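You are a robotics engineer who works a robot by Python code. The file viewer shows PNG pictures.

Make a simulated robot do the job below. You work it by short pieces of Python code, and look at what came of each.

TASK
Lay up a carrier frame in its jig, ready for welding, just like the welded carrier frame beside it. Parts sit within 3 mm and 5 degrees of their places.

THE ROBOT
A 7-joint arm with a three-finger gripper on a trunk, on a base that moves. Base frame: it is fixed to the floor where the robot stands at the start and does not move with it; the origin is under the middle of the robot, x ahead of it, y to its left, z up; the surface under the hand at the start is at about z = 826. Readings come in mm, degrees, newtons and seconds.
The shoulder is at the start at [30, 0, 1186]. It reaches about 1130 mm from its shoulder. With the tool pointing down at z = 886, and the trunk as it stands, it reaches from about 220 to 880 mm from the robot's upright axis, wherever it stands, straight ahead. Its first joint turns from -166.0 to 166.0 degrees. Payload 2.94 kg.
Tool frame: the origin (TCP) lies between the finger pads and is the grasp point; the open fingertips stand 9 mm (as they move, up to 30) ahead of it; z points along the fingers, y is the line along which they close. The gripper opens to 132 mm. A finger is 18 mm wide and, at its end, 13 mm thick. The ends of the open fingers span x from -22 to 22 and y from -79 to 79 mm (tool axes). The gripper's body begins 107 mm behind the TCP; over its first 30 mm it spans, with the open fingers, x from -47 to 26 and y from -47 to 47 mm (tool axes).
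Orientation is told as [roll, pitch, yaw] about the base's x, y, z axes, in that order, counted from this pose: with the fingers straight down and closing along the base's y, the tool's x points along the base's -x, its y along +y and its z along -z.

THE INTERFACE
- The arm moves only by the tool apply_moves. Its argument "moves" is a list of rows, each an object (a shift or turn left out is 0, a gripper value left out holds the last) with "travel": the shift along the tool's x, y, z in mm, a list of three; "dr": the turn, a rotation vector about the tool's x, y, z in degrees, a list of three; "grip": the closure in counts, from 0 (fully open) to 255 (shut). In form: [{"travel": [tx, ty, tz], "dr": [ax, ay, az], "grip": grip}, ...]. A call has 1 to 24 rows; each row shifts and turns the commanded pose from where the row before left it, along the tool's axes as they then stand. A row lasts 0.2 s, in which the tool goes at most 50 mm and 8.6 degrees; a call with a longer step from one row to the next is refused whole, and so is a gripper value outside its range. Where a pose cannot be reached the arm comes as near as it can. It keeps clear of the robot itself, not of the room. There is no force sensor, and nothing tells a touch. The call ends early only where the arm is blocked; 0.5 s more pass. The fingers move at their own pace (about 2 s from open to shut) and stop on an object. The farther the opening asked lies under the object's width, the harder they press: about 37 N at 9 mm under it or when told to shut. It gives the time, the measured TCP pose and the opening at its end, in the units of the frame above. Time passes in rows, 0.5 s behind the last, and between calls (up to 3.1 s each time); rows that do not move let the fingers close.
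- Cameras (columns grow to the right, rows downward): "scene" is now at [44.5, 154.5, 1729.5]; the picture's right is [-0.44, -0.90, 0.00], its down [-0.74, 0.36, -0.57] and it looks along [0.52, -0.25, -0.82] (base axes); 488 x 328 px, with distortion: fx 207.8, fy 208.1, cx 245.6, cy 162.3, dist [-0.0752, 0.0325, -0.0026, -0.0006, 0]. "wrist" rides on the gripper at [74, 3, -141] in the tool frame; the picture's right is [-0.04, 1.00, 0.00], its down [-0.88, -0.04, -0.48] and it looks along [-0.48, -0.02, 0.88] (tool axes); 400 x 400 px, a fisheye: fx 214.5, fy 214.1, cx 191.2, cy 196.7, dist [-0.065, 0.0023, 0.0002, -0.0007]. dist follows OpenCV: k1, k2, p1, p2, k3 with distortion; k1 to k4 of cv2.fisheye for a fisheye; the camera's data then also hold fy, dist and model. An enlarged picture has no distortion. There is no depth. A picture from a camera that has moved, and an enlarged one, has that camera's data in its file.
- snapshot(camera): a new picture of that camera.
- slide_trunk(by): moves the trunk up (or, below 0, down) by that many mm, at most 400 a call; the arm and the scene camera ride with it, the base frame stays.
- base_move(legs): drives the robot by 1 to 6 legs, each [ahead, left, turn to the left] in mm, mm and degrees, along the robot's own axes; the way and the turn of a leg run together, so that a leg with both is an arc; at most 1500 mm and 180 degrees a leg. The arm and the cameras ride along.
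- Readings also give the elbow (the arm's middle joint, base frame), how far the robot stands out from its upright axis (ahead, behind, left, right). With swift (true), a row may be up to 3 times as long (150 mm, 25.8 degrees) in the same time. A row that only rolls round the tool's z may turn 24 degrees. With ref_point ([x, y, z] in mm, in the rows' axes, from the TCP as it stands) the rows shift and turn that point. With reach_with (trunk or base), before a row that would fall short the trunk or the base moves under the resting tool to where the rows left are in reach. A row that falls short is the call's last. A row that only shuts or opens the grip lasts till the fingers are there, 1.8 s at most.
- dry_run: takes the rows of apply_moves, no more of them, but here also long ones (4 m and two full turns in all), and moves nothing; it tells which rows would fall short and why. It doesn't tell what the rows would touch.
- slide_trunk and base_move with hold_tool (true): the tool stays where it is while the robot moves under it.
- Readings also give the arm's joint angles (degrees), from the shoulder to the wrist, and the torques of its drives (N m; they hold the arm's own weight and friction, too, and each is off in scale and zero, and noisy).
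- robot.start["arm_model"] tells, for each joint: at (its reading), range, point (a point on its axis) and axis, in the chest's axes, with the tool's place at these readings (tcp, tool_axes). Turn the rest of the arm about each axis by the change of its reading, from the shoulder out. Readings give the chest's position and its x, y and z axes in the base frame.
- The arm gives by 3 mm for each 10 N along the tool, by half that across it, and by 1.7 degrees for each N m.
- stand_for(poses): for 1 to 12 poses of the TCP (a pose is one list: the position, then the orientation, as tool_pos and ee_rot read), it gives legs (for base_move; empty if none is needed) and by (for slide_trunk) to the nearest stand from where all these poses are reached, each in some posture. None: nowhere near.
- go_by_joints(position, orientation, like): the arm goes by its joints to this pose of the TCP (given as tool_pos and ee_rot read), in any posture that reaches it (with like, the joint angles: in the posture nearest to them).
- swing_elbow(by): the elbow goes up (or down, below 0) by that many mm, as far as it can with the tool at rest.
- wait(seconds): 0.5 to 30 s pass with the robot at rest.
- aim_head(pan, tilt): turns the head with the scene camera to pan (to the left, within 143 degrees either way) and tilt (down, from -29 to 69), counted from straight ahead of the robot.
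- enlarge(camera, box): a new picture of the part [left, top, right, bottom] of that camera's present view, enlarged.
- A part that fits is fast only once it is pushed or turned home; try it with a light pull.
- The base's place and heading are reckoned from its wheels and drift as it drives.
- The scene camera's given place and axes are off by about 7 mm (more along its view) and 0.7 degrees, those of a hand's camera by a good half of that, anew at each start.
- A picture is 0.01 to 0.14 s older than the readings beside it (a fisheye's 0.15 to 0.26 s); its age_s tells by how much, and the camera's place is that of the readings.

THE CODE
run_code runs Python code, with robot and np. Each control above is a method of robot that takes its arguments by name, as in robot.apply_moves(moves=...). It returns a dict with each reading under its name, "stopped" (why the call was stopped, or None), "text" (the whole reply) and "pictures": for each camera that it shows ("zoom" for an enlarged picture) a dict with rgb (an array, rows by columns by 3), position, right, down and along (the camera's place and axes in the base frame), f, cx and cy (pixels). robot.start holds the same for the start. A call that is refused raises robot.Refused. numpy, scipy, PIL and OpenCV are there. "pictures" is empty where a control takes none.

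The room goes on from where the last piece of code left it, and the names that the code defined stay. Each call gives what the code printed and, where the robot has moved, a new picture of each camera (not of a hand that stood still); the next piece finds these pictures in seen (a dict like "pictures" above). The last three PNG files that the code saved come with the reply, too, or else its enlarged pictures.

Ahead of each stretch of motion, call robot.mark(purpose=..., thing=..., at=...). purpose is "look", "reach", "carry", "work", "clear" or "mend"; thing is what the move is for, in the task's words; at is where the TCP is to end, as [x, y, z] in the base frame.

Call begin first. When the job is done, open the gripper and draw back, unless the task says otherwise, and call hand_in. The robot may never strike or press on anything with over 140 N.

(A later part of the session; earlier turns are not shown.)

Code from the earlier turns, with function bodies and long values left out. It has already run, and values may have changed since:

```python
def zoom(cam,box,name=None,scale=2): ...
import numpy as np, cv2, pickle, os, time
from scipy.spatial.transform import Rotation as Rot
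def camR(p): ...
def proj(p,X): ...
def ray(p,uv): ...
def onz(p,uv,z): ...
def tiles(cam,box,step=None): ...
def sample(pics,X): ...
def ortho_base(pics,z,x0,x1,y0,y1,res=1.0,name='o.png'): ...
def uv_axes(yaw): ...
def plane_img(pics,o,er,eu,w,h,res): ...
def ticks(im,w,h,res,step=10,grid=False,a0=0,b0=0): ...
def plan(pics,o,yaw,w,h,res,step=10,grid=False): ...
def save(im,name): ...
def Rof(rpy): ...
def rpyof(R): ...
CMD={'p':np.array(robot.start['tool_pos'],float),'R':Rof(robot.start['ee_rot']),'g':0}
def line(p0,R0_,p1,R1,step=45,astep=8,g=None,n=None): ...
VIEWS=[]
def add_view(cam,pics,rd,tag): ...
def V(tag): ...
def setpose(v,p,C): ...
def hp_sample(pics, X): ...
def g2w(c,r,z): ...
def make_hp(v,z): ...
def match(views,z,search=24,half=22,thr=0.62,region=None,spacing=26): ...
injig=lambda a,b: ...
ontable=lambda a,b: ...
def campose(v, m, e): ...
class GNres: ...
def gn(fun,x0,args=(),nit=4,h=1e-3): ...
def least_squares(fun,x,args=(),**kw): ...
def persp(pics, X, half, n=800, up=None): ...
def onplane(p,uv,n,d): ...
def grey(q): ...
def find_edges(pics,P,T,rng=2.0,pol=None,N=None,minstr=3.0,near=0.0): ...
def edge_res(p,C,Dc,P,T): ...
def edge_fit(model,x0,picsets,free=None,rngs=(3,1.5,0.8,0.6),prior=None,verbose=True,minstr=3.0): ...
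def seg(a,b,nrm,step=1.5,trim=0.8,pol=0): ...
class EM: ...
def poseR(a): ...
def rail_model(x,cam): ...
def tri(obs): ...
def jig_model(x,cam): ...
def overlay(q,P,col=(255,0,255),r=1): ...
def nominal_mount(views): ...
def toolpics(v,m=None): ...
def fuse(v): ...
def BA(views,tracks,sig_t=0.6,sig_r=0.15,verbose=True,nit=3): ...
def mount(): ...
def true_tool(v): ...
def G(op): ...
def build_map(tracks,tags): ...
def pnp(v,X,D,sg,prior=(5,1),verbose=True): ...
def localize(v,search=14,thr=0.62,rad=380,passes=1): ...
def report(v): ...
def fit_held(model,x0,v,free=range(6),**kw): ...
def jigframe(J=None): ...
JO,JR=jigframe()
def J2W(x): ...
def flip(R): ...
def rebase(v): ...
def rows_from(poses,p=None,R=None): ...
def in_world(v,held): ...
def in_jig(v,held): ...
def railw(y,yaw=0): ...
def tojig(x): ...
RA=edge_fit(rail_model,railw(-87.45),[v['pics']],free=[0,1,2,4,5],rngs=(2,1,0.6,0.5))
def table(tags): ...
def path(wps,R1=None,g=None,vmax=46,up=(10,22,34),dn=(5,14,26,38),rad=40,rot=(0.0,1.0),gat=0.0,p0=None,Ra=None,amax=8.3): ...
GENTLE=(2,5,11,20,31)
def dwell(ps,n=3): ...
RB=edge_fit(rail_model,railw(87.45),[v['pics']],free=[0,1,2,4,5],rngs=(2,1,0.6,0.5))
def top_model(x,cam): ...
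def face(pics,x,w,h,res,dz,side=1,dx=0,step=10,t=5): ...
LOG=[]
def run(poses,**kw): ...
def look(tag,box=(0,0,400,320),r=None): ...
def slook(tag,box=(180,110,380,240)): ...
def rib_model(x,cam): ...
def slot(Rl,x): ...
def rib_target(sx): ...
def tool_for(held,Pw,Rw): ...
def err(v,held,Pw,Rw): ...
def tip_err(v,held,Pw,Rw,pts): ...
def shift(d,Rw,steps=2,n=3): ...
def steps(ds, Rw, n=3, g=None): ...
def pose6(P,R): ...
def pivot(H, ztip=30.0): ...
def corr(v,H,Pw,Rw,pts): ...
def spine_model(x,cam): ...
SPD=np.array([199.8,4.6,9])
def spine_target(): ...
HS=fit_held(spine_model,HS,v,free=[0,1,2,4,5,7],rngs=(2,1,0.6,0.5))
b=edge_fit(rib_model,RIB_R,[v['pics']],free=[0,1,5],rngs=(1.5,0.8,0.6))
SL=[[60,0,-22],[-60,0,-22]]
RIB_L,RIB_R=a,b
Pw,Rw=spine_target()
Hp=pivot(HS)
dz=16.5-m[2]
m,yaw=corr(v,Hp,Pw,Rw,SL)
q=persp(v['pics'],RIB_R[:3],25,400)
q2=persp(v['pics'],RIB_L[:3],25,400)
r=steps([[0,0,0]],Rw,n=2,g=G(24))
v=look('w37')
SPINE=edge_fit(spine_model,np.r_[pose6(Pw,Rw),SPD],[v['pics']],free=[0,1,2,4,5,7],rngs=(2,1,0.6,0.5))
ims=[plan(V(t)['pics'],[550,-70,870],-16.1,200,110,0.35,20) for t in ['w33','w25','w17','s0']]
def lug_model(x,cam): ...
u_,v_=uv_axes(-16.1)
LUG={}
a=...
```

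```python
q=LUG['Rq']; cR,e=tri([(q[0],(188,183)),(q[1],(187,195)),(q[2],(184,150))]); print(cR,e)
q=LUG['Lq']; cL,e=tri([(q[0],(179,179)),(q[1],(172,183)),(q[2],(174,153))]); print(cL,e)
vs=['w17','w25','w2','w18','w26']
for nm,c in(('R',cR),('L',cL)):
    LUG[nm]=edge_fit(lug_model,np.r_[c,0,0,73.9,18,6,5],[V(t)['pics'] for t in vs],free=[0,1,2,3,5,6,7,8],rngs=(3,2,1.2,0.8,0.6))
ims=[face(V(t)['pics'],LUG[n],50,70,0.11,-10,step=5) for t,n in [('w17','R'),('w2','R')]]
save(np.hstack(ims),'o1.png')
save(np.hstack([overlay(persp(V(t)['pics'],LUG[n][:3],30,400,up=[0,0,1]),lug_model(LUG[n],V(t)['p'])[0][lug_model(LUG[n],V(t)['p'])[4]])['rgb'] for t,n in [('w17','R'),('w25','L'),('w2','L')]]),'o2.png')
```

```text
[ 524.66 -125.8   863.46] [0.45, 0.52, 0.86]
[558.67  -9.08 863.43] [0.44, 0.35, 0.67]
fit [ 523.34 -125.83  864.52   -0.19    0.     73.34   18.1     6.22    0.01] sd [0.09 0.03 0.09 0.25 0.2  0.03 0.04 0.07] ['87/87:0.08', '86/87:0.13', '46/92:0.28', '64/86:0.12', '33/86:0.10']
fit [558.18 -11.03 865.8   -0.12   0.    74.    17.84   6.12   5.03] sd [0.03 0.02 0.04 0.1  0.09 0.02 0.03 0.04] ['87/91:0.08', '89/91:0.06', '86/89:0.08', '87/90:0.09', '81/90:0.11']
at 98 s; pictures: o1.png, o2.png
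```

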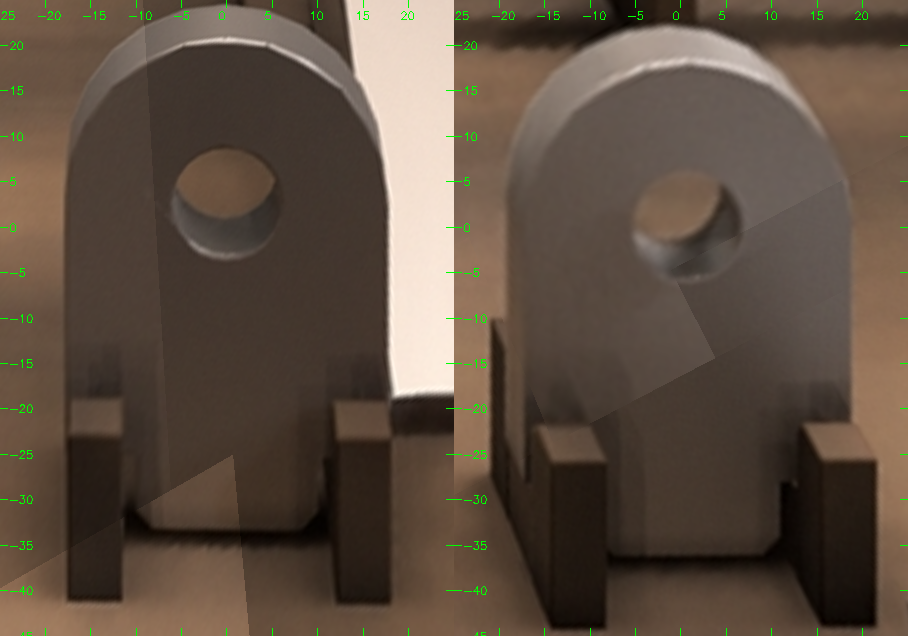

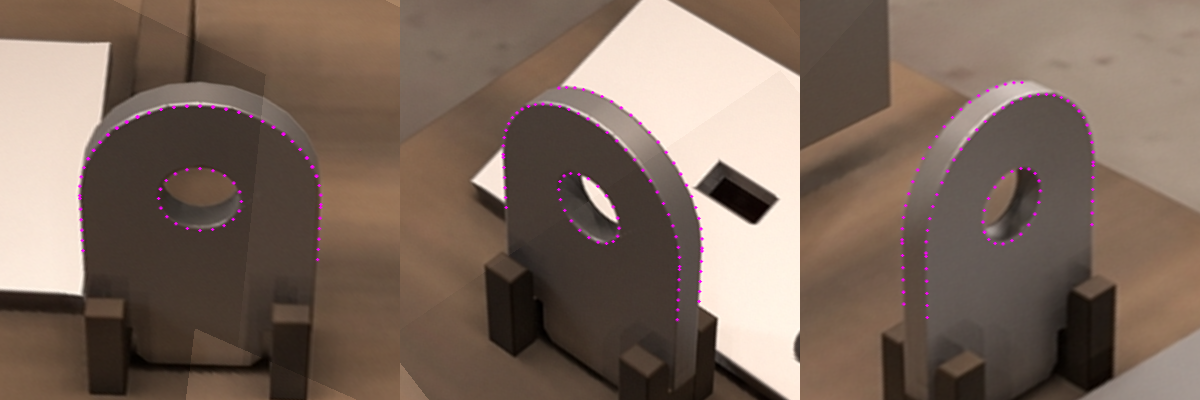

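```python
LGD=np.array([17.85,6.1,5.0]); vs=['w17','w25','w2','w18','w26']
LUG['R']=edge_fit(lug_model,np.r_[LUG['L'][:3]-122*uv_axes(-16.15)[1],0,0,73.9,LGD],[V(t)['pics'] for t in vs],free=[0,1,2,3,5],rngs=(2,1.2,0.8,0.6))
rebase(v)
x=LUG['R']; tgt=x[:3]+[0,0,16.5]; Rg=Rof([0,0,73.9])
robot.mark(purpose='reach',thing='first lug',at=[float(a) for a in tgt])
ps=path([CMD['p']+[0,0,58],tgt+[0,0,68],tgt+[0,0,44]],Rg,rad=[28,22],rot=(0.12,0.9),dn=(4,10,20,34)); print(len(ps))
r=run(dwell(ps))
v=look('w38'); localize(v)
q=persp(v['pics'],x[:3],35,600); overlay(q,lug_model(x,v['p'])[0][lug_model(x,v['p'])[4]]); save(q['rgb'],'o1.png')
```

```text
fit [ 524.64 -126.21  865.85    0.02    0.     74.27   17.85    6.1     5.  ] sd [0.04 0.02 0.03 0.17 0.18] ['84/87:0.11', '85/87:0.06', '79/92:0.15', '63/86:0.10', '31/86:0.20']
13
t 102.1 pos [528.0, -130.5, 926.0] rot [0.1, 0.2, 73.9] open 24.0 | cmd [ 524.64 -126.21  926.35] [ 0.   0.  73.9] d [ 3.36 -4.29 -0.35] tq [-0.07, -24.46, -19.25, -6.75, 0.1, -0.01, 0.08] j [14.7, 13.4, 36.6, 97.0, -0.3, 32.8, -88.3] chest [5.8, 0.1, 1191.0]
pnp n 190 inl 183 med 0.13 e [-1.09  1.77  1.26  0.08 -0.23 -0.07] sd [0.06 0.07 0.05 0.01 0.01 0.01]
w38 true [ 527.36 -128.2   927.21] [-0.06  0.06 73.85] | true-cmd [ 2.72 -1.99  0.86] [-0.07 -0.04 -0.05] | true-read [-0.43  1.94  1.45] [ 0.08 -0.23 -0.07]
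at 102 s; pictures: scene, wrist, o1.png
```

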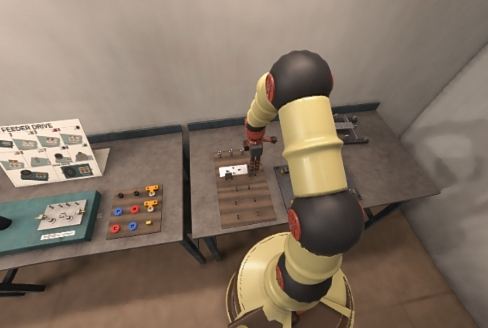

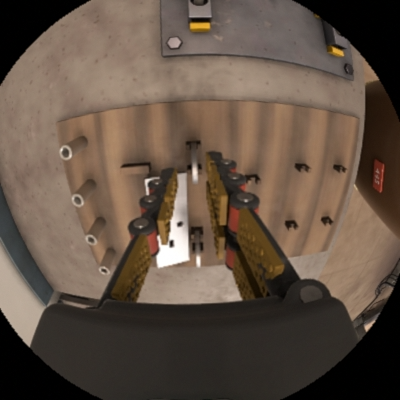

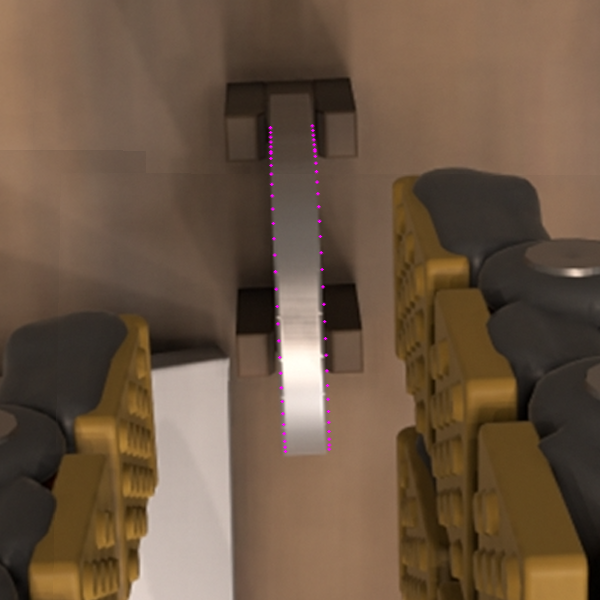

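```python
def chain():
    T=[]; p=np.zeros(3); R=np.eye(3)
    for L in LOG:
        q,Q,_=L['poses'][-1]; p=p+R@(L['R0'].T@(q-L['p0'])); R=R@L['R0'].T@Q; T.append((p.copy(),R.copy()))
    return T
def sysfit(last=40,verbose=False):
    T=chain(); vs=[v for v in VIEWS if v.get('log') and 'fX' in v][-last:]
    P=np.array([T[v['log']-1][0] for v in vs]); TP=np.array([true_tool(v)[0] for v in vs])
    Rm=Rot.from_matrix(np.array([true_tool(v)[1]@T[v['log']-1][1].T for v in vs])).mean().as_matrix()
    def f(x):
        R=Rot.from_rotvec(x[3:],degrees=True).as_matrix()@Rm
        return np.r_[((P@R.T+x[:3])-TP).ravel(),x[3:]/0.15]
    x=gn(f,np.r_[(TP-P@Rm.T).mean(0),0,0,0]).x; R=Rot.from_rotvec(x[3:],degrees=True).as_matrix()@Rm
    if verbose:
        print(x[3:])
        for v in vs:
            p,Q=T[v['log']-1]; tp,tR=true_tool(v); print('%4s'%v['tag'],tp.round(0),'true-sys',tp-(R@p+x[:3]),Rot.from_matrix(tR@(R@Q).T).as_rotvec(degrees=True),'read-sys',v['tp']-(R@p+x[:3]),Rot.from_matrix(v['tR']@(R@Q).T).as_rotvec(degrees=True))
    return R@T[-1][0]+x[:3],R@T[-1][1]
print(sysfit(verbose=True))
```

```text
[ 0.03 -0.01 -0.09]
 w17 [342.  -8. 909.] true-sys [0.97 2.24 0.18] [0.2 0.1 0.3] read-sys [ 0.18 -0.31  0.2 ] [0.04 0.35 0.21]
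 w18 [339. -11. 873.] true-sys [0.29 0.91 0.54] [-0.08 -0.24 -0.04] read-sys [-0.17 -0.89  0.46] [-0.14 -0.01 -0.2 ]
 w19 [ 324. -457.  907.] true-sys [-0.19 -2.35 -0.62] [-0.11  0.13  0.1 ] read-sys [ 0.4  -0.64 -0.65] [0.04 0.16 0.11]
 w20 [ 324. -452.  904.] true-sys [-0.32 -0.91 -0.77] [-0.1   0.11  0.11] read-sys [ 0.64 -1.89 -1.6 ] [0.06 0.25 0.11]
 w21 [ 324. -453.  904.] true-sys [-0.25 -0.95 -0.6 ] [-0.12  0.09  0.1 ] read-sys [ 0.71 -1.5  -0.6 ] [0.06 0.25 0.11]
 w22 [ 325. -453.  901.] true-sys [ 0.35 -0.93  1.08] [-0.26 -0.47  0.24] read-sys [ 0.82 -1.4   0.5 ] [-0.03 -0.45  0.31]
 w23 [ 324. -453.  900.] true-sys [-0.15 -0.08  0.09] [-0.02  0.12  0.24] read-sys [ 0.57  0.87 -0.3 ] [0.26 0.2  0.13]
 w24 [ 325. -453.  894.] true-sys [0.29 0.08 0.12] [0.06 0.13 0.13] read-sys [ 0.94 -0.14 -0.8 ] [0.16 0.22 0.23]
 w25 [408. -28. 910.] true-sys [0.02 2.05 0.12] [ 0.11 -0.05 -0.04] read-sys [ 0.01 -0.01 -0.92] [ 0.02  0.35 -0.05]
 w26 [407. -31. 871.] true-sys [ 0.01  0.3  -1.16] [ 0.15 -0.05  0.13] read-sys [-0.4   0.07 -2.35] [0.04 0.07 0.31]
 w27 [ 357. -339.  909.] true-sys [ 0.61 -0.49  0.69] [-0.19  0.04 -0.01] read-sys [ 0.94 -0.82  0.2 ] [-0.01  0.12  0.05]
 w28 [ 357. -339.  909.] true-sys [ 0.64 -0.56  0.79] [-0.17  0.04 -0.02] read-sys [ 0.84 -0.82  0.3 ] [-0.01  0.12  0.05]
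 w29 [ 357. -339.  903.] true-sys [ 0.07 -1.08  0.95] [-0.18  0.04 -0.21] read-sys [ 0.33 -2.33 -0.61] [-0.01  0.12 -0.15]
 w30 [ 357. -337.  901.] true-sys [-0.34 -0.53 -0.39] [-0.14  0.1   0.09] read-sys [ 0.56 -0.76 -1.65] [0.21 0.16 0.15]
 w31 [ 358. -338.  898.] true-sys [-0.08 -0.87 -0.21] [-0.06  0.16 -0.07] read-sys [ 0.34 -0.93 -1.45] [ 0.05  0.31 -0.02]
 w32 [ 358. -337.  892.] true-sys [ 0.39 -0.07 -0.37] [-0.02  0.22 -0.01] read-sys [-0.4   0.06 -1.75] [ 0.05  0.31 -0.02]
 w33 [474. -47. 916.] true-sys [-0.05  1.86 -0.14] [0.19 0.15 0.02] read-sys [-0.8  -0.89 -1.62] [0.23 0.36 0.04]
 w34 [474. -50. 873.] true-sys [-0.58 -0.22 -0.21] [ 0.16 -0.06  0.1 ] read-sys [ 0.26 -1.28 -1.07] [0.12 0.27 0.07]
 w35 [ 342. -396.  930.] true-sys [-0.75  0.28 -0.39] [-0.01 -0.07  0.22] read-sys [ 0.99 -0.92 -0.81] [-0.13  0.13  0.27]
 w36 [ 342. -396.  911.] true-sys [-0.74  0.96  0.03] [-0.02 -0.08  0.23] read-sys [-0.59 -1.52 -2.39] [-0.11  0.22  0.27]
 w37 [ 342. -396.  894.] true-sys [-0.89  0.81 -0.41] [ 0.02 -0.04  0.24] read-sys [ 1.32 -0.75 -0.99] [-0.2   0.25  0.37]
 w38 [ 527. -128.  927.] true-sys [ 0.7  -0.44  0.68] [-0.05 -0.08  0.18] read-sys [ 1.34 -2.74 -0.53] [-0.14  0.12  0.24]
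(array([ 526.66, -127.76,  926.53]), array([[-0.28, -0.96, -0.  ],
       [-0.96,  0.28, -0.  ],
       [ 0.  ,  0.  , -1.  ]]))
at 102 s; pictures: none, as the robot has not moved
```

```python
def sync():
    CMD['p'],CMD['R']=sysfit()
sync()
x=LUG['R']; tgt=x[:3]+[0,0,16.5]-np.array([0.35,-0.2,0.3]); Rg=Rof([0,0,73.85])
r=run(path([tgt],Rg,up=(12,),dn=(5,10),vmax=16)+[(tgt,Rg,255)]*3)
v=look('w39'); localize(v)
def to_tool(v,x):
    p,R=true_tool(v); return np.r_[R.T@(x[:3]-p),Rot.from_matrix(R.T@poseR(x[3:6])).as_euler('xyz',degrees=True),x[6:]]
xl=LUG['R'].copy(); xl[5]=73.9+180; HL=to_tool(v,xl); print(HL)
def lug_edge(x,cam):
    # the lug seen edge on, from its +x side
    Ro,rh,t=x[6:9]; m=EM(); R=poseR(x[3:6]); c=R.T@(cam-x[:3]); th=np.degrees(np.arctan2(c[2],c[0])); sil=th+np.degrees(np.arccos(Ro/np.hypot(c[0],c[2])))
    for s in(-1,1):
        a=np.radians(np.linspace(0,140,36))
        for k in a:
            P=np.array([Ro*np.cos(k),s*t/2,Ro*np.sin(k)]); T=np.array([-np.sin(k),0,np.cos(k)]); m.line(P-T*0.01,P+T*0.01,(0,s,0),1)
        m.line((Ro,s*t/2,0),(Ro,s*t/2,-28),(0,s,0),14,trim=0.05)
    k=np.radians(sil); m.line((Ro*np.cos(k),-t/2,Ro*np.sin(k)),(Ro*np.cos(k),t/2,Ro*np.sin(k)),(-1,0,0),8,trim=0.2)
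    m.line((Ro,-t/2,-28),(Ro,t/2,-28),(0,0,-1),8,trim=0.2)
    return m.out(x[:3],R)
tp=toolpics(v); q=persp(tp,HL[:3]+[3,0,0],26,900); q0=q['rgb'].copy(); overlay(q,lug_edge(HL,tp[0]['position'])[0]); save(np.hstack([q0[:,250:650],q['rgb'][:,250:650]]),'o1.png')
```

```text
t 104.9 pos [524.4, -127.1, 880.9] rot [0.2, 0.2, 73.9] open 4.8 | cmd [ 524.29 -126.01  882.05] [ 0.    0.   73.85] d [ 0.11 -1.09 -1.15] tq [0.23, -25.81, -19.24, -5.88, 0.05, 0.13, 0.17] j [14.4, 17.0, 38.9, 95.8, -0.3, 28.2, -88.0] chest [6.1, -0.0, 1191.0]
pnp n 114 inl 108 med 0.12 e [-1.89  0.64  1.08  0.06 -0.18 -0.11] sd [0.09 0.12 0.07 0.03 0.02 0.01]
w39 true [ 524.07 -126.17  882.  ] [-0.01  0.08 73.84] | true-cmd [-0.22 -0.16 -0.05] [-0.08  0.01 -0.01] | true-read [-1.31  0.75  1.22] [ 0.06 -0.18 -0.11]
[  -0.14   -0.56   16.15 -180.     -0.08   -0.06   17.85    6.1     5.  ]
at 105 s; pictures: scene, wrist, o1.png
```

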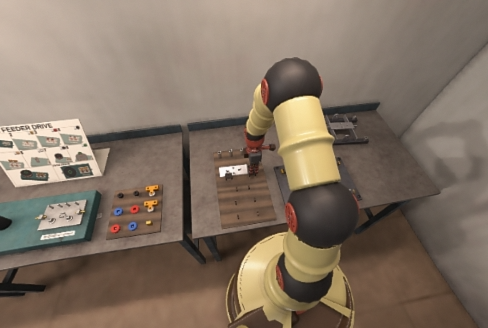

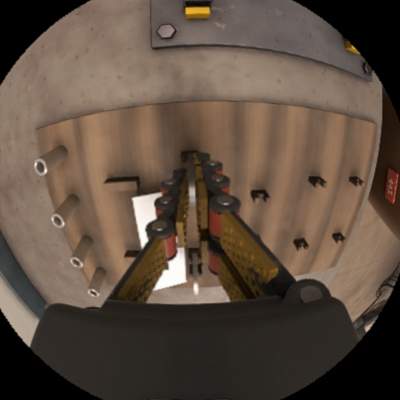

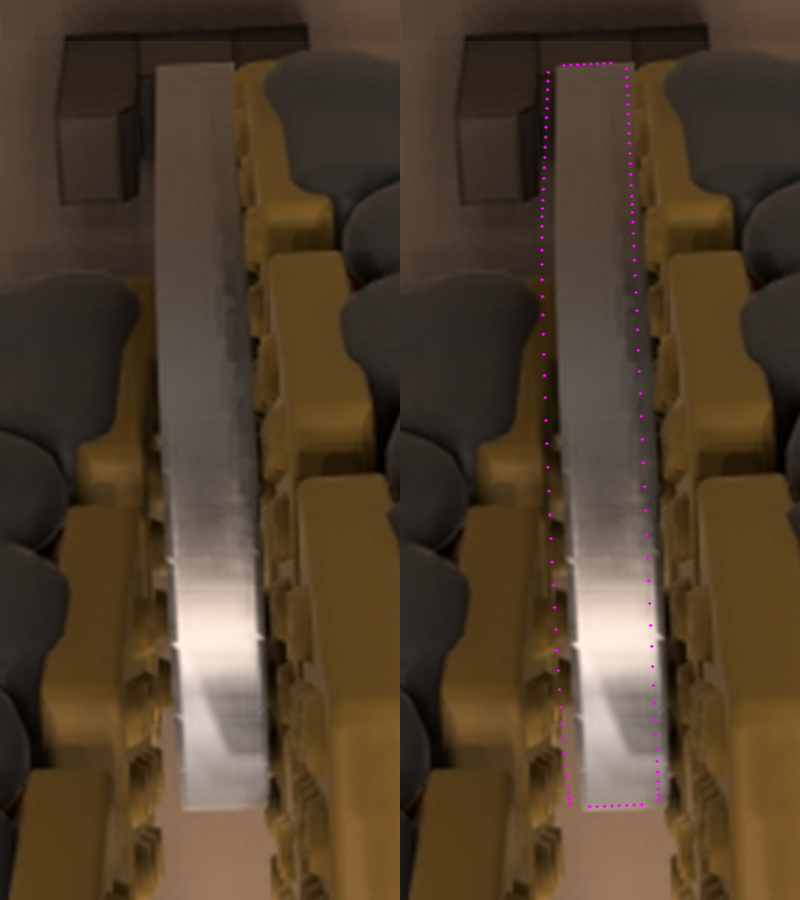

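```python
def bluepics(pics):
    out=[]
    for q in pics:
        if 'gb' not in q: q['gb']=cv2.GaussianBlur(q['rgb'][...,2].astype(np.float32)*1.5-q['rgb'][...,0].astype(np.float32)*0.5,(0,0),0.8)
        out.append(dict(q,g=q['gb']))
    return out
def lug_edge2(x,cam):
    P,T,N,pol,val=lug_edge(x,cam); return P,T,N,pol*0-1,val
def fit_lug(v,H): return edge_fit(lug_edge2,H,[bluepics(toolpics(v))],free=[0,1,3,5,8],rngs=(1.2,0.8,0.5),prior=[0.3,2,1,1,1,0.3,1,1,0.3],minstr=1.0)
HL[3]=180; HL[1]=0.05; HL=fit_lug(v,HL)
def lug_target(Rl):
    R=poseR([0,0,Rl[5]+180]); c=Rl[:3].copy(); c[2]=JO[2]+24.95+28; return c,R
Pw,Rw=lug_target(RA); H=HL.copy(); H[3]=180; H[5]=0.2; Pt,Rt=tool_for(H,Pw,Rw); print(Pt,rpyof(Rt))
robot.mark(purpose='carry',thing='first lug',at=[float(a) for a in Pt])
hov=Pt+[0,0,12]
ps=path([CMD['p']+[0,0,76],hov+[0,0,46],hov],Rt,rad=[45,26],rot=(0.18,0.9),up=GENTLE,dn=(4,10,20,34)); print(len(ps))
r=run(dwell(ps))
v=look('w40'); localize(v)
HL=fit_lug(v,HL)
a=edge_fit(rail_model,RA,[v['pics']],free=[0,1,5],rngs=(1,0.6,0.5)); print(tojig(a))
LT=[[10,0,-36],[-10,0,-36]]
m,yaw=corr(v,HL,Pw,Rw,LT)
tp=toolpics(v); q=persp(tp,HL[:3]+[3,0,5],32,900); q0=q['rgb'].copy(); overlay(q,lug_edge(HL,tp[0]['position'])[0]); save(np.hstack([q0[:,250:650],q['rgb'][:,250:650]]),'o1.png')
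```

```text
fit [ -0.16   0.07  16.15 180.41  -0.08  -0.25  17.85   6.1    4.78] sd [0.04 0.03 0.11 0.11 0.03] ['100/116:0.08']
[ 426.17 -420.57  903.11] [ 0.    0.08 74.04]
15
t 109.2 pos [426.5, -421.9, 914.4] rot [0.2, 0.2, 73.8] open 4.8 | cmd [ 426.17 -420.57  915.11] [ 0.    0.08 74.04] d [ 0.33 -1.33 -0.71] tq [-0.67, -30.01, -20.99, -7.65, -0.03, 0.04, 0.2] j [46.8, 22.0, 33.8, 87.2, -0.3, 36.8, -120.3] chest [4.5, -2.8, 1190.6]
pnp n 238 inl 231 med 0.11 e [-2.74  1.15  0.81  0.08 -0.23 -0.05] sd [0.06 0.08 0.05 0.02 0.01 0.01]
w40 true [ 424.84 -420.41  914.88] [-0.    0.02 73.84] | true-cmd [-1.33  0.16 -0.23] [ 0.05 -0.02 -0.2 ] | true-read [-2.12  1.32  0.99] [ 0.08 -0.23 -0.05]
fit [ -0.05   0.02  16.15 180.62  -0.08  -0.3   17.85   6.1    4.79] sd [0.04 0.04 0.16 0.12 0.03] ['99/116:0.10']
fit [ 426.09 -420.43  858.84    0.      0.01   73.83  250.     18.7   120.     13.      6.     21.      6.  ] sd [0.03 0.03 0.02] ['74/134:0.08']
(array([ -0.34, -87.  ,  24.82]), array([ 0.  ,  0.01, -0.  ]))
[[ 0.27 -0.83 11.77]
 [ 0.27 -0.93 11.78]] mean [ 0.27 -0.88 11.78] yaw 0.3
at 109 s; pictures: scene, wrist, o1.png
```

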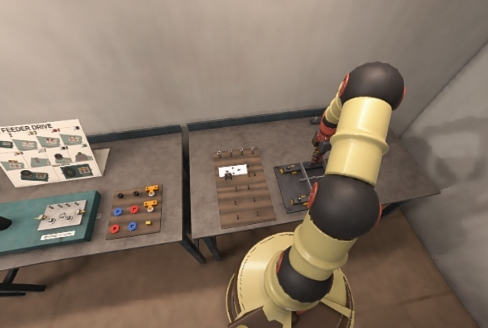

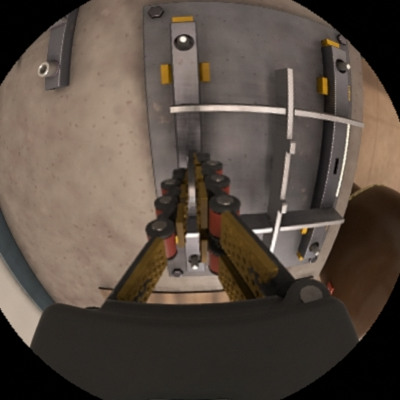

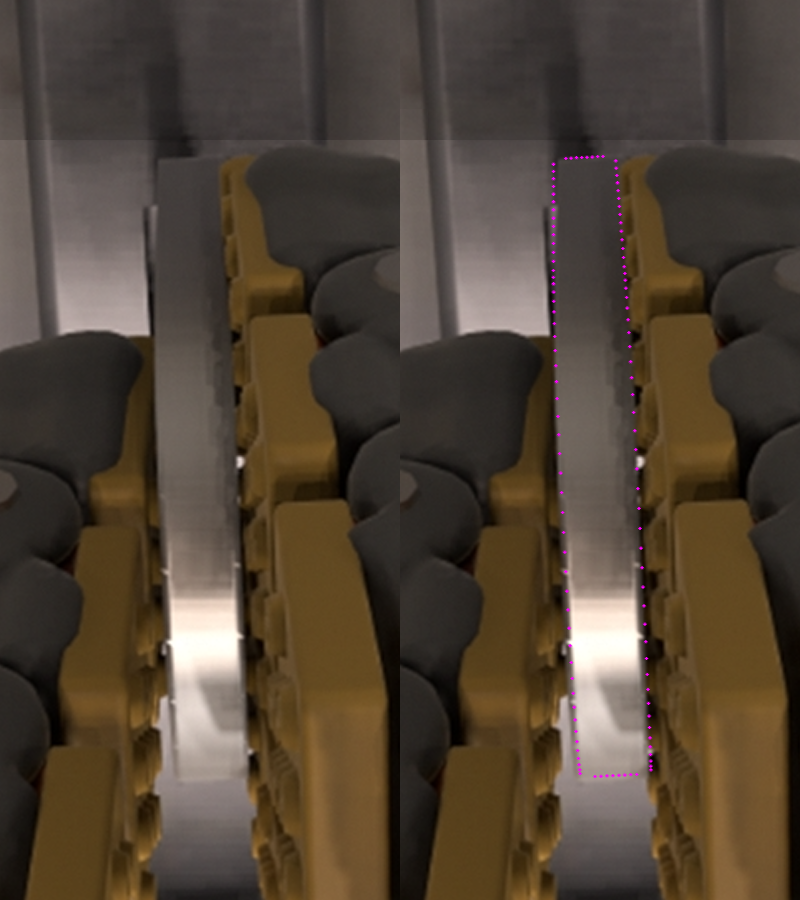

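```python
RA[:]=(RA+a)/2; Pw,Rw=lug_target(RA)
HL[1]=0.07; HL[3]=180; HL[5]=0.2
m,yaw=corr(v,HL,Pw,Rw,LT)
r=steps([[-0.1,0.6,-1.5],[-0.2,1.0,-3.2],[-0.2,1.2,-4.6],[-0.2,1.45,-5.6],[-0.2,1.65,-6.6]],Rw)
v=look('w41',(30,0,370,320)); localize(v); m,yaw=corr(v,HL,Pw,Rw,LT)
tp=toolpics(v); q=persp(tp,HL[:3]+[3,0,5],32,700); q0=q['rgb'].copy(); overlay(q,lug_edge(HL,tp[0]['position'])[0]); save(np.hstack([q0[:,200:500],q['rgb'][:,200:500]]),'o1.png')
```

```text
[[ 0.26 -1.33 11.76]
 [ 0.26 -1.26 11.78]] mean [ 0.26 -1.3  11.77] yaw -0.2
t 110.9 pos [428.6, -421.9, 909.2] rot [0.2, 0.4, 73.9] open 4.8 | cmd [ 427.81 -420.84  908.51] [ 0.    0.08 74.04] d [ 0.79 -1.06  0.69] tq [-1.33, -28.47, -19.57, -6.51, 0.25, 0.29, 0.18] j [46.5, 22.6, 34.0, 86.8, -0.6, 36.4, -119.9] chest [4.2, -2.9, 1190.6]
pnp n 173 inl 165 med 0.11 e [-2.94  1.9   0.38  0.15 -0.24 -0.07] sd [0.09 0.11 0.07 0.02 0.02 0.01]
w41 true [ 426.73 -419.66  909.38] [-0.    0.14 73.85] | true-cmd [-1.08  1.18  0.87] [-0.05  0.01 -0.19] | true-read [-2.25  2.23  0.65] [ 0.15 -0.24 -0.07]
[[-0.88  0.28  6.28]
 [-0.88  0.35  6.26]] mean [-0.88  0.32  6.27] yaw -0.19
at 111 s; pictures: scene, wrist, o1.png
```

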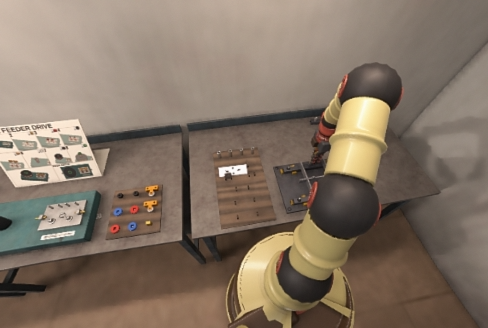

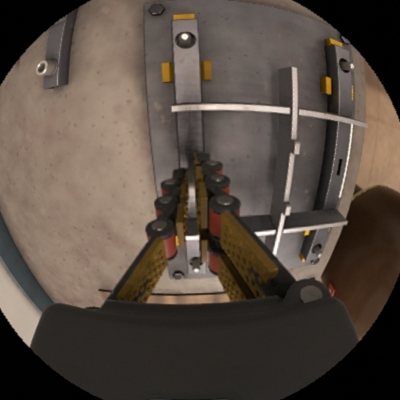

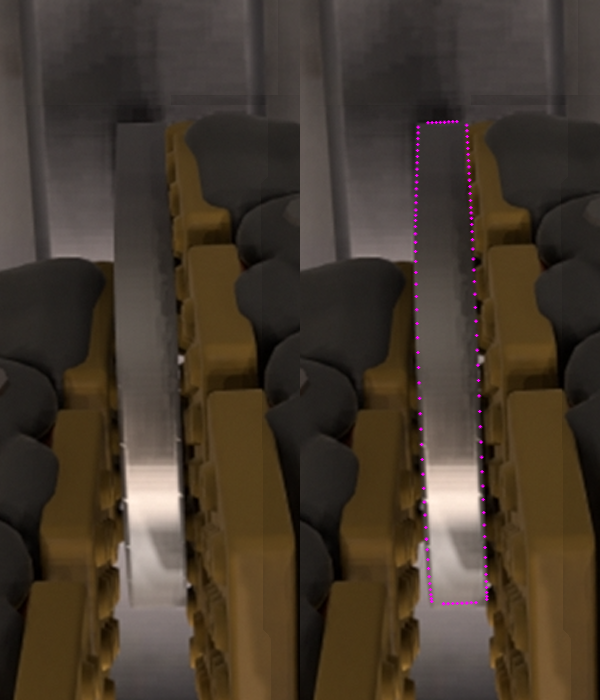

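```python
r=steps([[0.7,-0.2,-1.5],[0.8,-0.3,-3.8],[0.8,-0.3,-5.8]],Rw,n=2)
robot.mark(purpose='clear',thing='first lug',at=[float(a) for a in CMD['p']+[0,0,60]])
r=steps([[0,0,0]],Rw,n=2,g=G(24))
v=look('w42'); localize(v)
LUGA=np.r_[pose6(Pw,Rw),LGD]
q=persp(v['pics'],Pw,35,700); q0=q['rgb'].copy(); overlay(q,lug_edge(LUGA,v['p'])[0]); save(np.hstack([q0[:,150:550],q['rgb'][:,150:550]]),'o1.png')
```

```text
t 112.0 pos [427.5, -422.3, 902.2] rot [0.2, 0.2, 73.8] open 4.8 | cmd [ 427.3  -421.53  902.71] [ 0.    0.08 74.04] d [ 0.2  -0.77 -0.51] tq [-0.14, -29.04, -20.73, -7.27, -0.1, 0.11, 0.29] j [46.7, 23.2, 34.2, 86.6, -0.3, 35.9, -120.3] chest [4.5, -2.7, 1190.6]
t 113.2 pos [427.0, -423.4, 901.7] rot [0.3, 0.1, 74.3] open 24.0 | cmd [ 427.3  -421.53  902.71] [ 0.    0.08 74.04] d [-0.3  -1.87 -1.01] tq [-0.24, -28.97, -21.13, -7.45, 0.07, 0.14, 0.19] j [46.7, 23.2, 34.2, 86.6, -0.3, 35.9, -120.8] chest [4.6, -2.8, 1190.6]
pnp n 217 inl 206 med 0.11 e [-2.24  2.91  0.74 -0.02 -0.25  0.  ] sd [0.06 0.08 0.05 0.02 0.01 0.01]
w42 true [ 425.21 -420.02  902.21] [ 0.06  0.01 74.34] | true-cmd [-2.08  1.5  -0.5 ] [0.09 0.03 0.3 ] | true-read [-1.64  2.86  0.81] [-0.02 -0.25  0.  ]
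at 113 s; pictures: scene, wrist, o1.png
```

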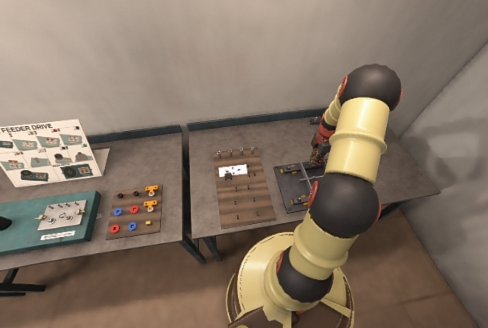

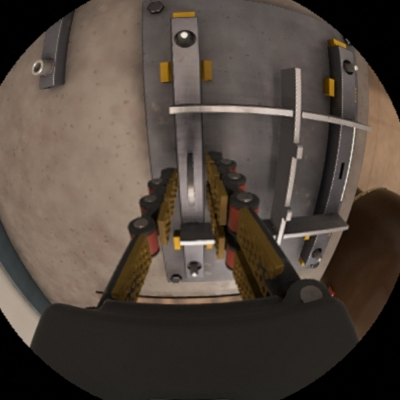

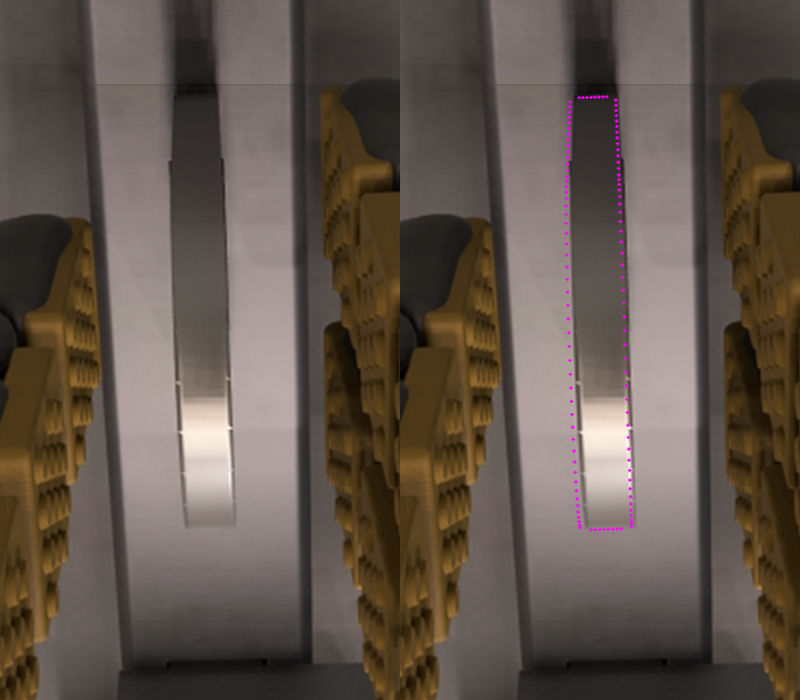

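```python
sync()
x=LUG['L']; tgt=x[:3]+[0,0,16.5]; Rg=Rof([0,0,73.8])
robot.mark(purpose='reach',thing='second lug',at=[float(a) for a in tgt])
ps=path([CMD['p']+[0,0,62],tgt+[0,0,68],tgt+[0,0,44]],Rg,rad=[22,22],rot=(0.12,0.9),dn=(4,10,20,34)); print(len(ps))
r=run(dwell(ps))
v=look('w43'); localize(v)
xl=LUG['L'].copy(); xl[5]=73.9+180; xl[3]=0; xl[6:]=LGD
q=persp(v['pics'],x[:3],35,600); overlay(q,lug_edge(xl,v['p'])[0]); save(q['rgb'],'o1.png')
```

```text
15
t 117.5 pos [558.2, -12.3, 925.4] rot [0.2, 0.1, 74.0] open 24.0 | cmd [558.18 -11.03 926.3 ] [-0.   0.  73.8] d [ 0.02 -1.27 -0.9 ] tq [-0.11, -25.27, -19.7, -6.59, 0.03, 0.1, 0.16] j [1.4, 14.9, 36.3, 94.7, 0.0, 34.0, -75.4] chest [5.4, 0.8, 1191.1]
pnp n 119 inl 102 med 0.17 e [-0.71  3.26  1.74  0.09 -0.2  -0.01] sd [0.11 0.12 0.06 0.02 0.02 0.01]
w43 true [558.35  -9.05 926.91] [-0.01 -0.06 74.01] | true-cmd [0.17 1.99 0.62] [ 0.06 -0.02  0.21] | true-read [-0.2   3.47  1.92] [ 0.09 -0.2  -0.01]
at 118 s; pictures: scene, wrist, o1.png
```

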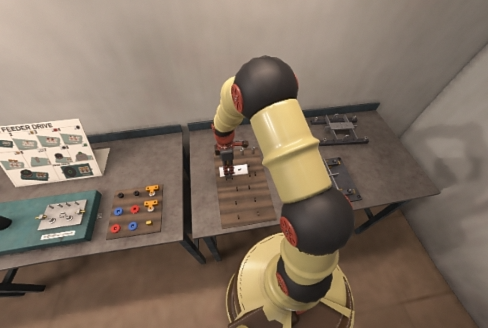

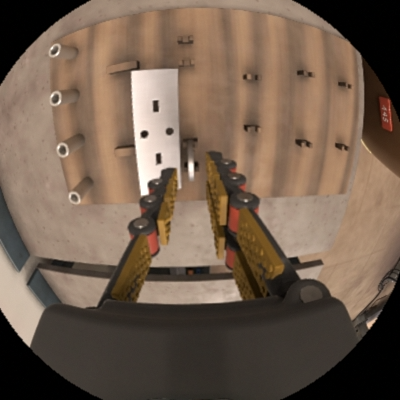

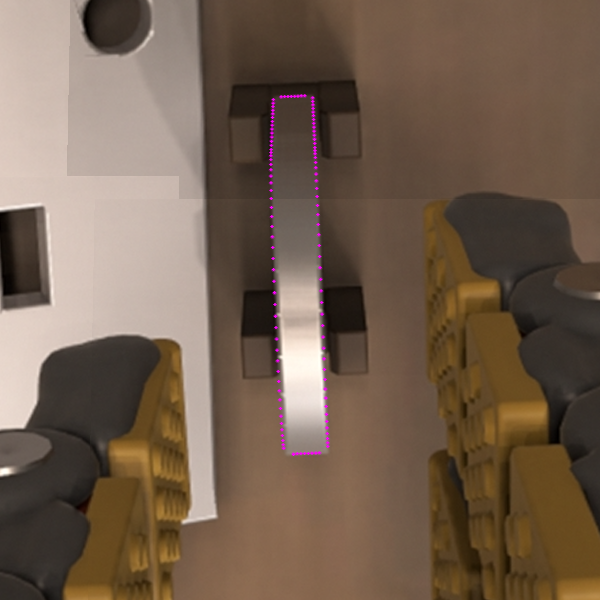

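```python
tgt=LUG['L'][:3]+[0,-0.2,16.5]; Rg=Rof([0,0,73.8])
r=run(path([tgt],Rg,up=(12,),dn=(5,10),vmax=16)+[(tgt,Rg,255)]*3)
v=look('w44'); localize(v)
HL=to_tool(v,xl); print(HL); HL[1]=0.07; HL[3]=180; HL[5]=0.2
tp=toolpics(v); q=persp(tp,HL[:3]+[3,0,0],26,700); q0=q['rgb'].copy(); overlay(q,lug_edge(HL,tp[0]['position'])[0]); save(np.hstack([q0[:,200:500],q['rgb'][:,200:500]]),'o1.png')
```

```text
t 120.3 pos [557.3, -12.3, 879.3] rot [0.2, 0.2, 74.0] open 4.7 | cmd [558.18 -11.23 882.3 ] [ 0.   0.  73.8] d [-0.88 -1.07 -3.  ] tq [-0.27, -26.99, -18.53, -4.72, 0.09, 0.57, 0.21] j [1.3, 18.7, 38.4, 93.3, -0.1, 29.6, -75.2] chest [7.0, 0.9, 1189.7]
pnp n 93 inl 79 med 0.17 e [-1.28  1.16  1.33  0.1  -0.21  0.02] sd [0.16 0.16 0.11 0.04 0.02 0.02]
w44 true [557.46 -11.04 881.23] [ 0.   -0.01 74.06] | true-cmd [-0.72  0.2  -1.07] [ 0.01 -0.    0.26] | true-read [-0.79  1.4   1.52] [ 0.1  -0.21  0.02]
[  -0.2    -0.69   15.43 -180.      0.01    0.16   17.85    6.1     5.  ]
at 120 s; pictures: scene, wrist, o1.png
```

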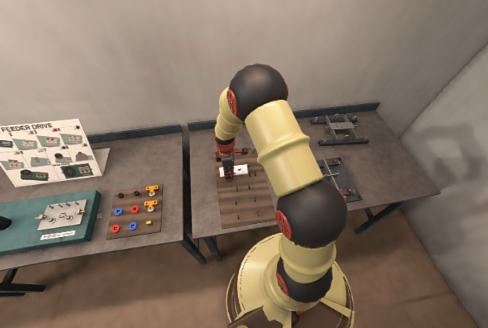

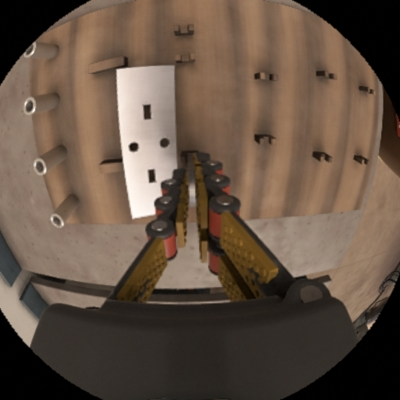

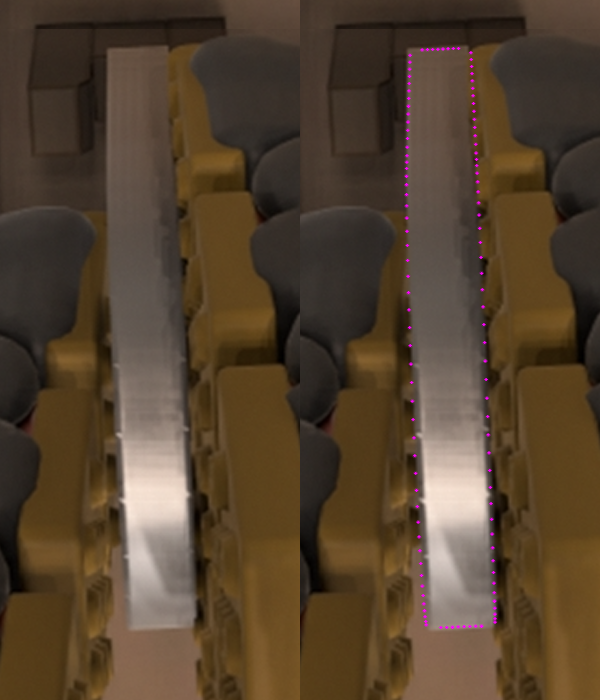

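```python
Pw,Rw=lug_target(RB); Pt,Rt=tool_for(HL,Pw,Rw); print(Pt,rpyof(Rt))
robot.mark(purpose='carry',thing='second lug',at=[float(a) for a in Pt])
hov=Pt+[0.7,-0.5,12]
ps=path([CMD['p']+[0,0,76],hov+[0,0,46],hov],Rof([0,0,73.8]),rad=[45,26],rot=(0.18,0.9),up=GENTLE,dn=(4,10,20,34)); print(len(ps))
r=run(dwell(ps))
v=look('w45'); localize(v)
b=edge_fit(rail_model,RB,[v['pics']],free=[0,1,5],rngs=(1,0.6,0.5)); print(tojig(b))
RB[:]=(RB+b)/2; Pw,Rw=lug_target(RB)
m,yaw=corr(v,HL,Pw,Rw,LT)
tp=toolpics(v); q=persp(tp,HL[:3]+[3,0,5],28,900); q0=q['rgb'].copy(); overlay(q,lug_edge(HL,tp[0]['position'])[0]); save(np.hstack([q0[:,250:650],q['rgb'][:,250:650]]),'o1.png')
```

```text
[ 258.53 -372.21  902.39] [-0.   -0.01 74.1 ]
19
t 125.4 pos [261.3, -373.1, 912.7] rot [0.2, 0.0, 74.0] open 4.7 | cmd [ 259.23 -372.71  914.39] [ 0.   0.  73.8] d [ 2.07 -0.39 -1.69] tq [-0.65, -20.94, -17.86, -5.49, 0.06, 0.13, 0.1] j [58.3, 6.2, 41.1, 106.4, -0.2, 26.3, -132.1] chest [2.5, -2.5, 1191.8]
pnp n 100 inl 92 med 0.11 e [-3.22  0.78  1.29  0.09 -0.2  -0.01] sd [0.09 0.15 0.14 0.03 0.02 0.01]
w45 true [ 259.69 -372.67  914.5 ] [ 0.03 -0.19 74.  ] | true-cmd [0.46 0.04 0.11] [ 0.19 -0.02  0.2 ] | true-read [-2.71  0.99  1.48] [ 0.09 -0.2  -0.01]
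fit [ 258.39 -371.89  858.86    0.     -0.03   73.96  250.     18.7   120.     13.      6.     21.      6.  ] sd [0.03 0.03 0.02] ['70/134:0.09']
(array([-0.4 , 87.58, 24.85]), array([-0.  , -0.03,  0.12]))
[[-0.02  1.26 12.08]
 [-0.02  1.31 12.15]] mean [-0.02  1.29 12.11] yaw -0.14
at 125 s; pictures: scene, wrist, o1.png
```

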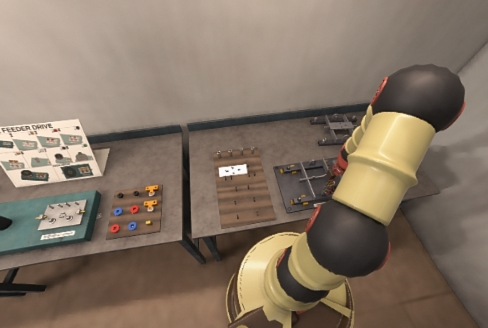

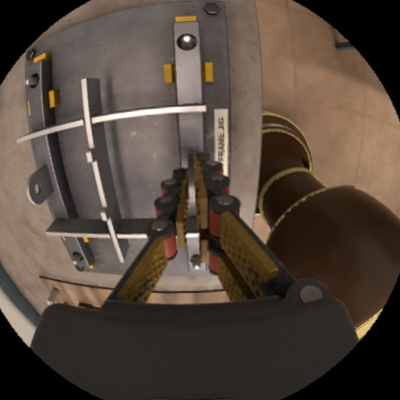

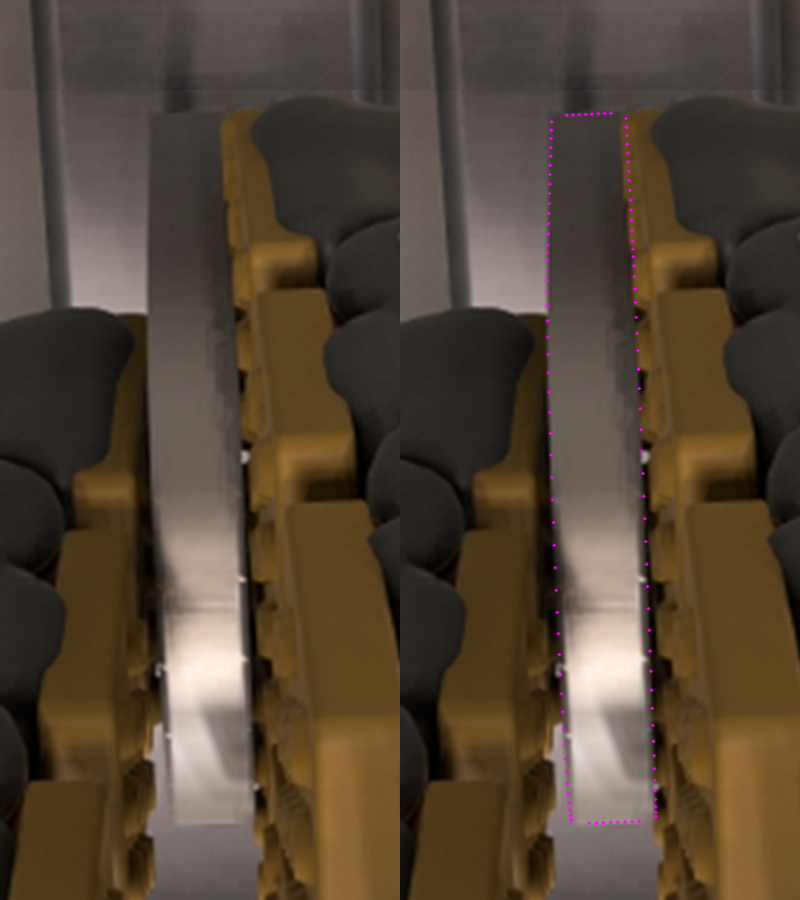

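```python
HL[1]=0.0; HL[3]=180.15
r=steps([[0.3,-0.6,-1.6],[0.5,-1.05,-3.4],[0.5,-1.3,-4.9],[0.5,-1.5,-5.9],[0.5,-1.7,-6.9]],Rw)
v=look('w46',(30,0,370,320)); localize(v); m,yaw=corr(v,HL,Pw,Rw,LT)
tp=toolpics(v); q=persp(tp,HL[:3]+[3,0,5],32,700); q0=q['rgb'].copy(); overlay(q,lug_edge(HL,tp[0]['position'])[0]); save(np.hstack([q0[:,200:500],q['rgb'][:,200:500]]),'o1.png')
```

```text
t 127.1 pos [259.1, -372.6, 908.8] rot [0.1, 0.0, 74.0] open 4.7 | cmd [ 257.46 -372.72  907.49] [ 0.   0.  73.8] d [1.64 0.12 1.31] tq [-0.11, -17.42, -15.09, -4.28, -0.08, 0.2, 0.25] j [58.6, 6.4, 41.4, 106.4, -0.2, 25.7, -132.4] chest [3.1, -2.3, 1192.1]
pnp n 57 inl 51 med 0.12 e [-2.91  2.02  0.57  0.06 -0.18 -0.05] sd [0.15 0.25 0.15 0.05 0.04 0.02]
w46 true [ 257.35 -370.9   910.05] [-0.05 -0.09 73.99] | true-cmd [-0.11  1.81  2.55] [ 0.08 -0.07  0.19] | true-read [-2.42  2.16  0.71] [ 0.06 -0.18 -0.05]
[[-0.97 -1.24  7.64]
 [-0.97 -1.19  7.67]] mean [-0.97 -1.21  7.66] yaw -0.14
at 127 s; pictures: scene, wrist, o1.png
```

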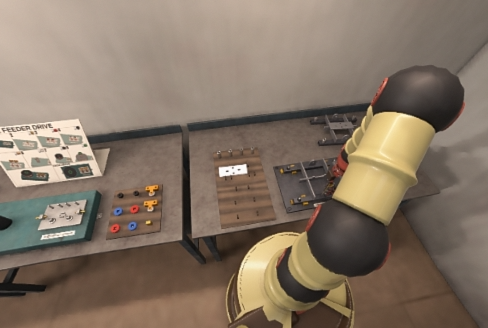

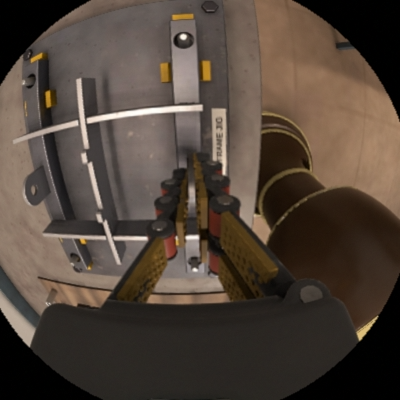

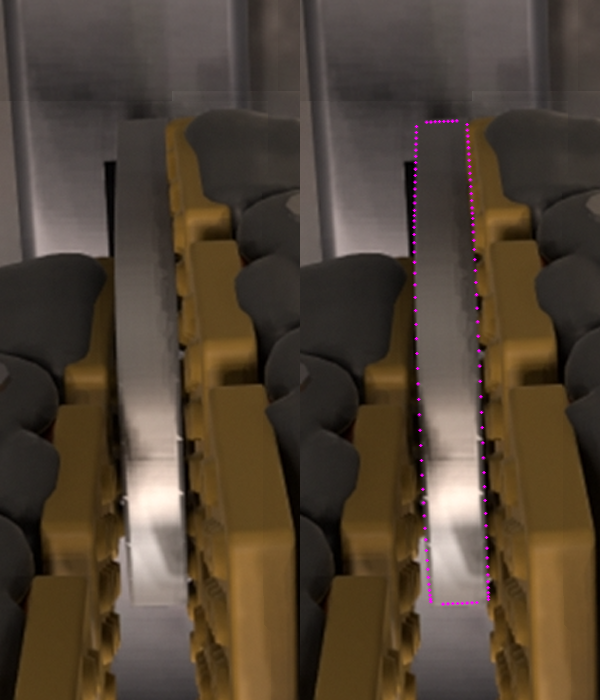

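```python
r=steps([[0.3,0.4,1.3],[0.5,0.8,1.4],[0.6,1.15,1.2],[0.6,1.45,0.7],[0.6,1.6,0.0]],Rw)
v=look('w47',(30,0,370,320)); localize(v); m,yaw=corr(v,HL,Pw,Rw,LT)
tp=toolpics(v); q=persp(tp,HL[:3]+[3,0,5],32,700); q0=q['rgb'].copy(); overlay(q,lug_edge(HL,tp[0]['position'])[0]); save(np.hstack([q0[:,200:500],q['rgb'][:,200:500]]),'o1.png')
```

```text
t 128.8 pos [259.3, -373.1, 908.8] rot [0.3, -0.1, 74.0] open 4.7 | cmd [ 258.83 -373.74  907.49] [ 0.   0.  73.8] d [0.47 0.64 1.31] tq [-0.3, -19.19, -16.33, -5.39, 0.04, -0.33, 0.05] j [58.6, 6.6, 41.3, 106.2, -0.3, 26.0, -132.3] chest [3.1, -2.2, 1192.0]
pnp n 54 inl 50 med 0.09 e [-3.09  2.16  1.2   0.02 -0.22 -0.03] sd [0.16 0.25 0.15 0.05 0.04 0.02]
w47 true [ 257.5  -371.44  910.  ] [ 0.13 -0.24 74.  ] | true-cmd [-1.34  2.3   2.5 ] [0.27 0.06 0.2 ] | true-read [-2.52  2.19  1.3 ] [ 0.02 -0.22 -0.03]
[[-0.63 -1.11  7.57]
 [-0.63 -1.06  7.65]] mean [-0.63 -1.09  7.61] yaw -0.13
at 129 s; pictures: scene, wrist, o1.png
```

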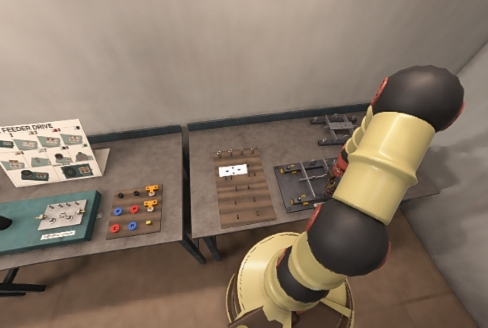

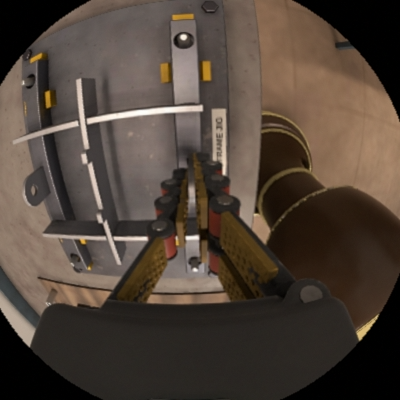

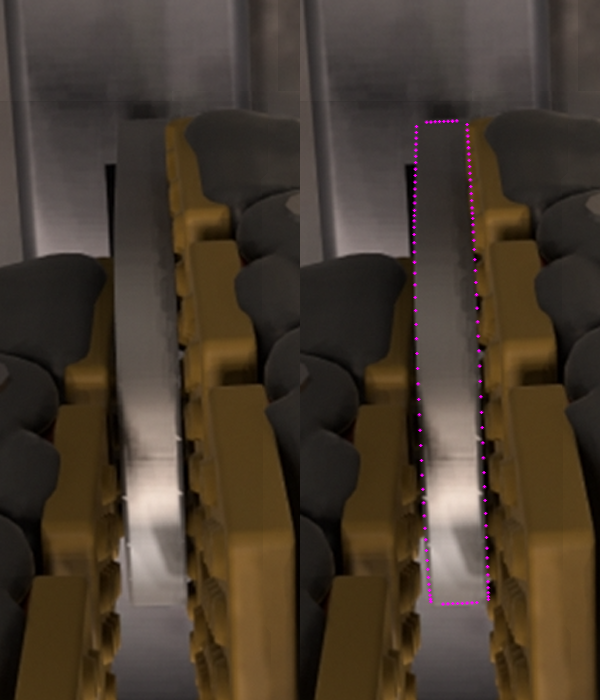

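```python
r=steps([[0,0,1.0],[0,0,1.8],[0,0,2.3],[0,0,2.5],[0,-0.1,1.6],[0,-0.1,0.3]],Rw)
v=look('w48',(30,0,370,320)); localize(v); m,yaw=corr(v,HL,Pw,Rw,LT)
tp=toolpics(v); q=persp(tp,HL[:3]+[3,0,5],32,700); q0=q['rgb'].copy(); overlay(q,lug_edge(HL,tp[0]['position'])[0]); save(np.hstack([q0[:,200:500],q['rgb'][:,200:500]]),'o1.png')
```

```text
t 130.7 pos [258.7, -374.6, 907.2] rot [0.1, 0.0, 74.1] open 4.7 | cmd [ 258.74 -373.71  907.79] [ 0.   0.  73.8] d [-0.04 -0.89 -0.59] tq [0.39, -20.82, -17.63, -4.91, 0.04, 0.33, 0.15] j [58.7, 6.6, 41.5, 106.3, 0.0, 25.6, -132.8] chest [2.7, -3.3, 1190.5]
pnp n 54 inl 47 med 0.09 e [-2.45  1.84  0.85  0.08 -0.21 -0.1 ] sd [0.16 0.25 0.16 0.05 0.04 0.02]
w48 true [ 257.54 -372.48  908.6 ] [-0.08 -0.17 74.01] | true-cmd [-1.2   1.23  0.81] [ 0.15 -0.12  0.21] | true-read [-1.82  2.01  1.03] [ 0.08 -0.21 -0.1 ]
[[ 0.42 -0.59  6.18]
 [ 0.42 -0.55  6.24]] mean [ 0.42 -0.57  6.21] yaw -0.12
at 131 s; pictures: scene, wrist, o1.png
```

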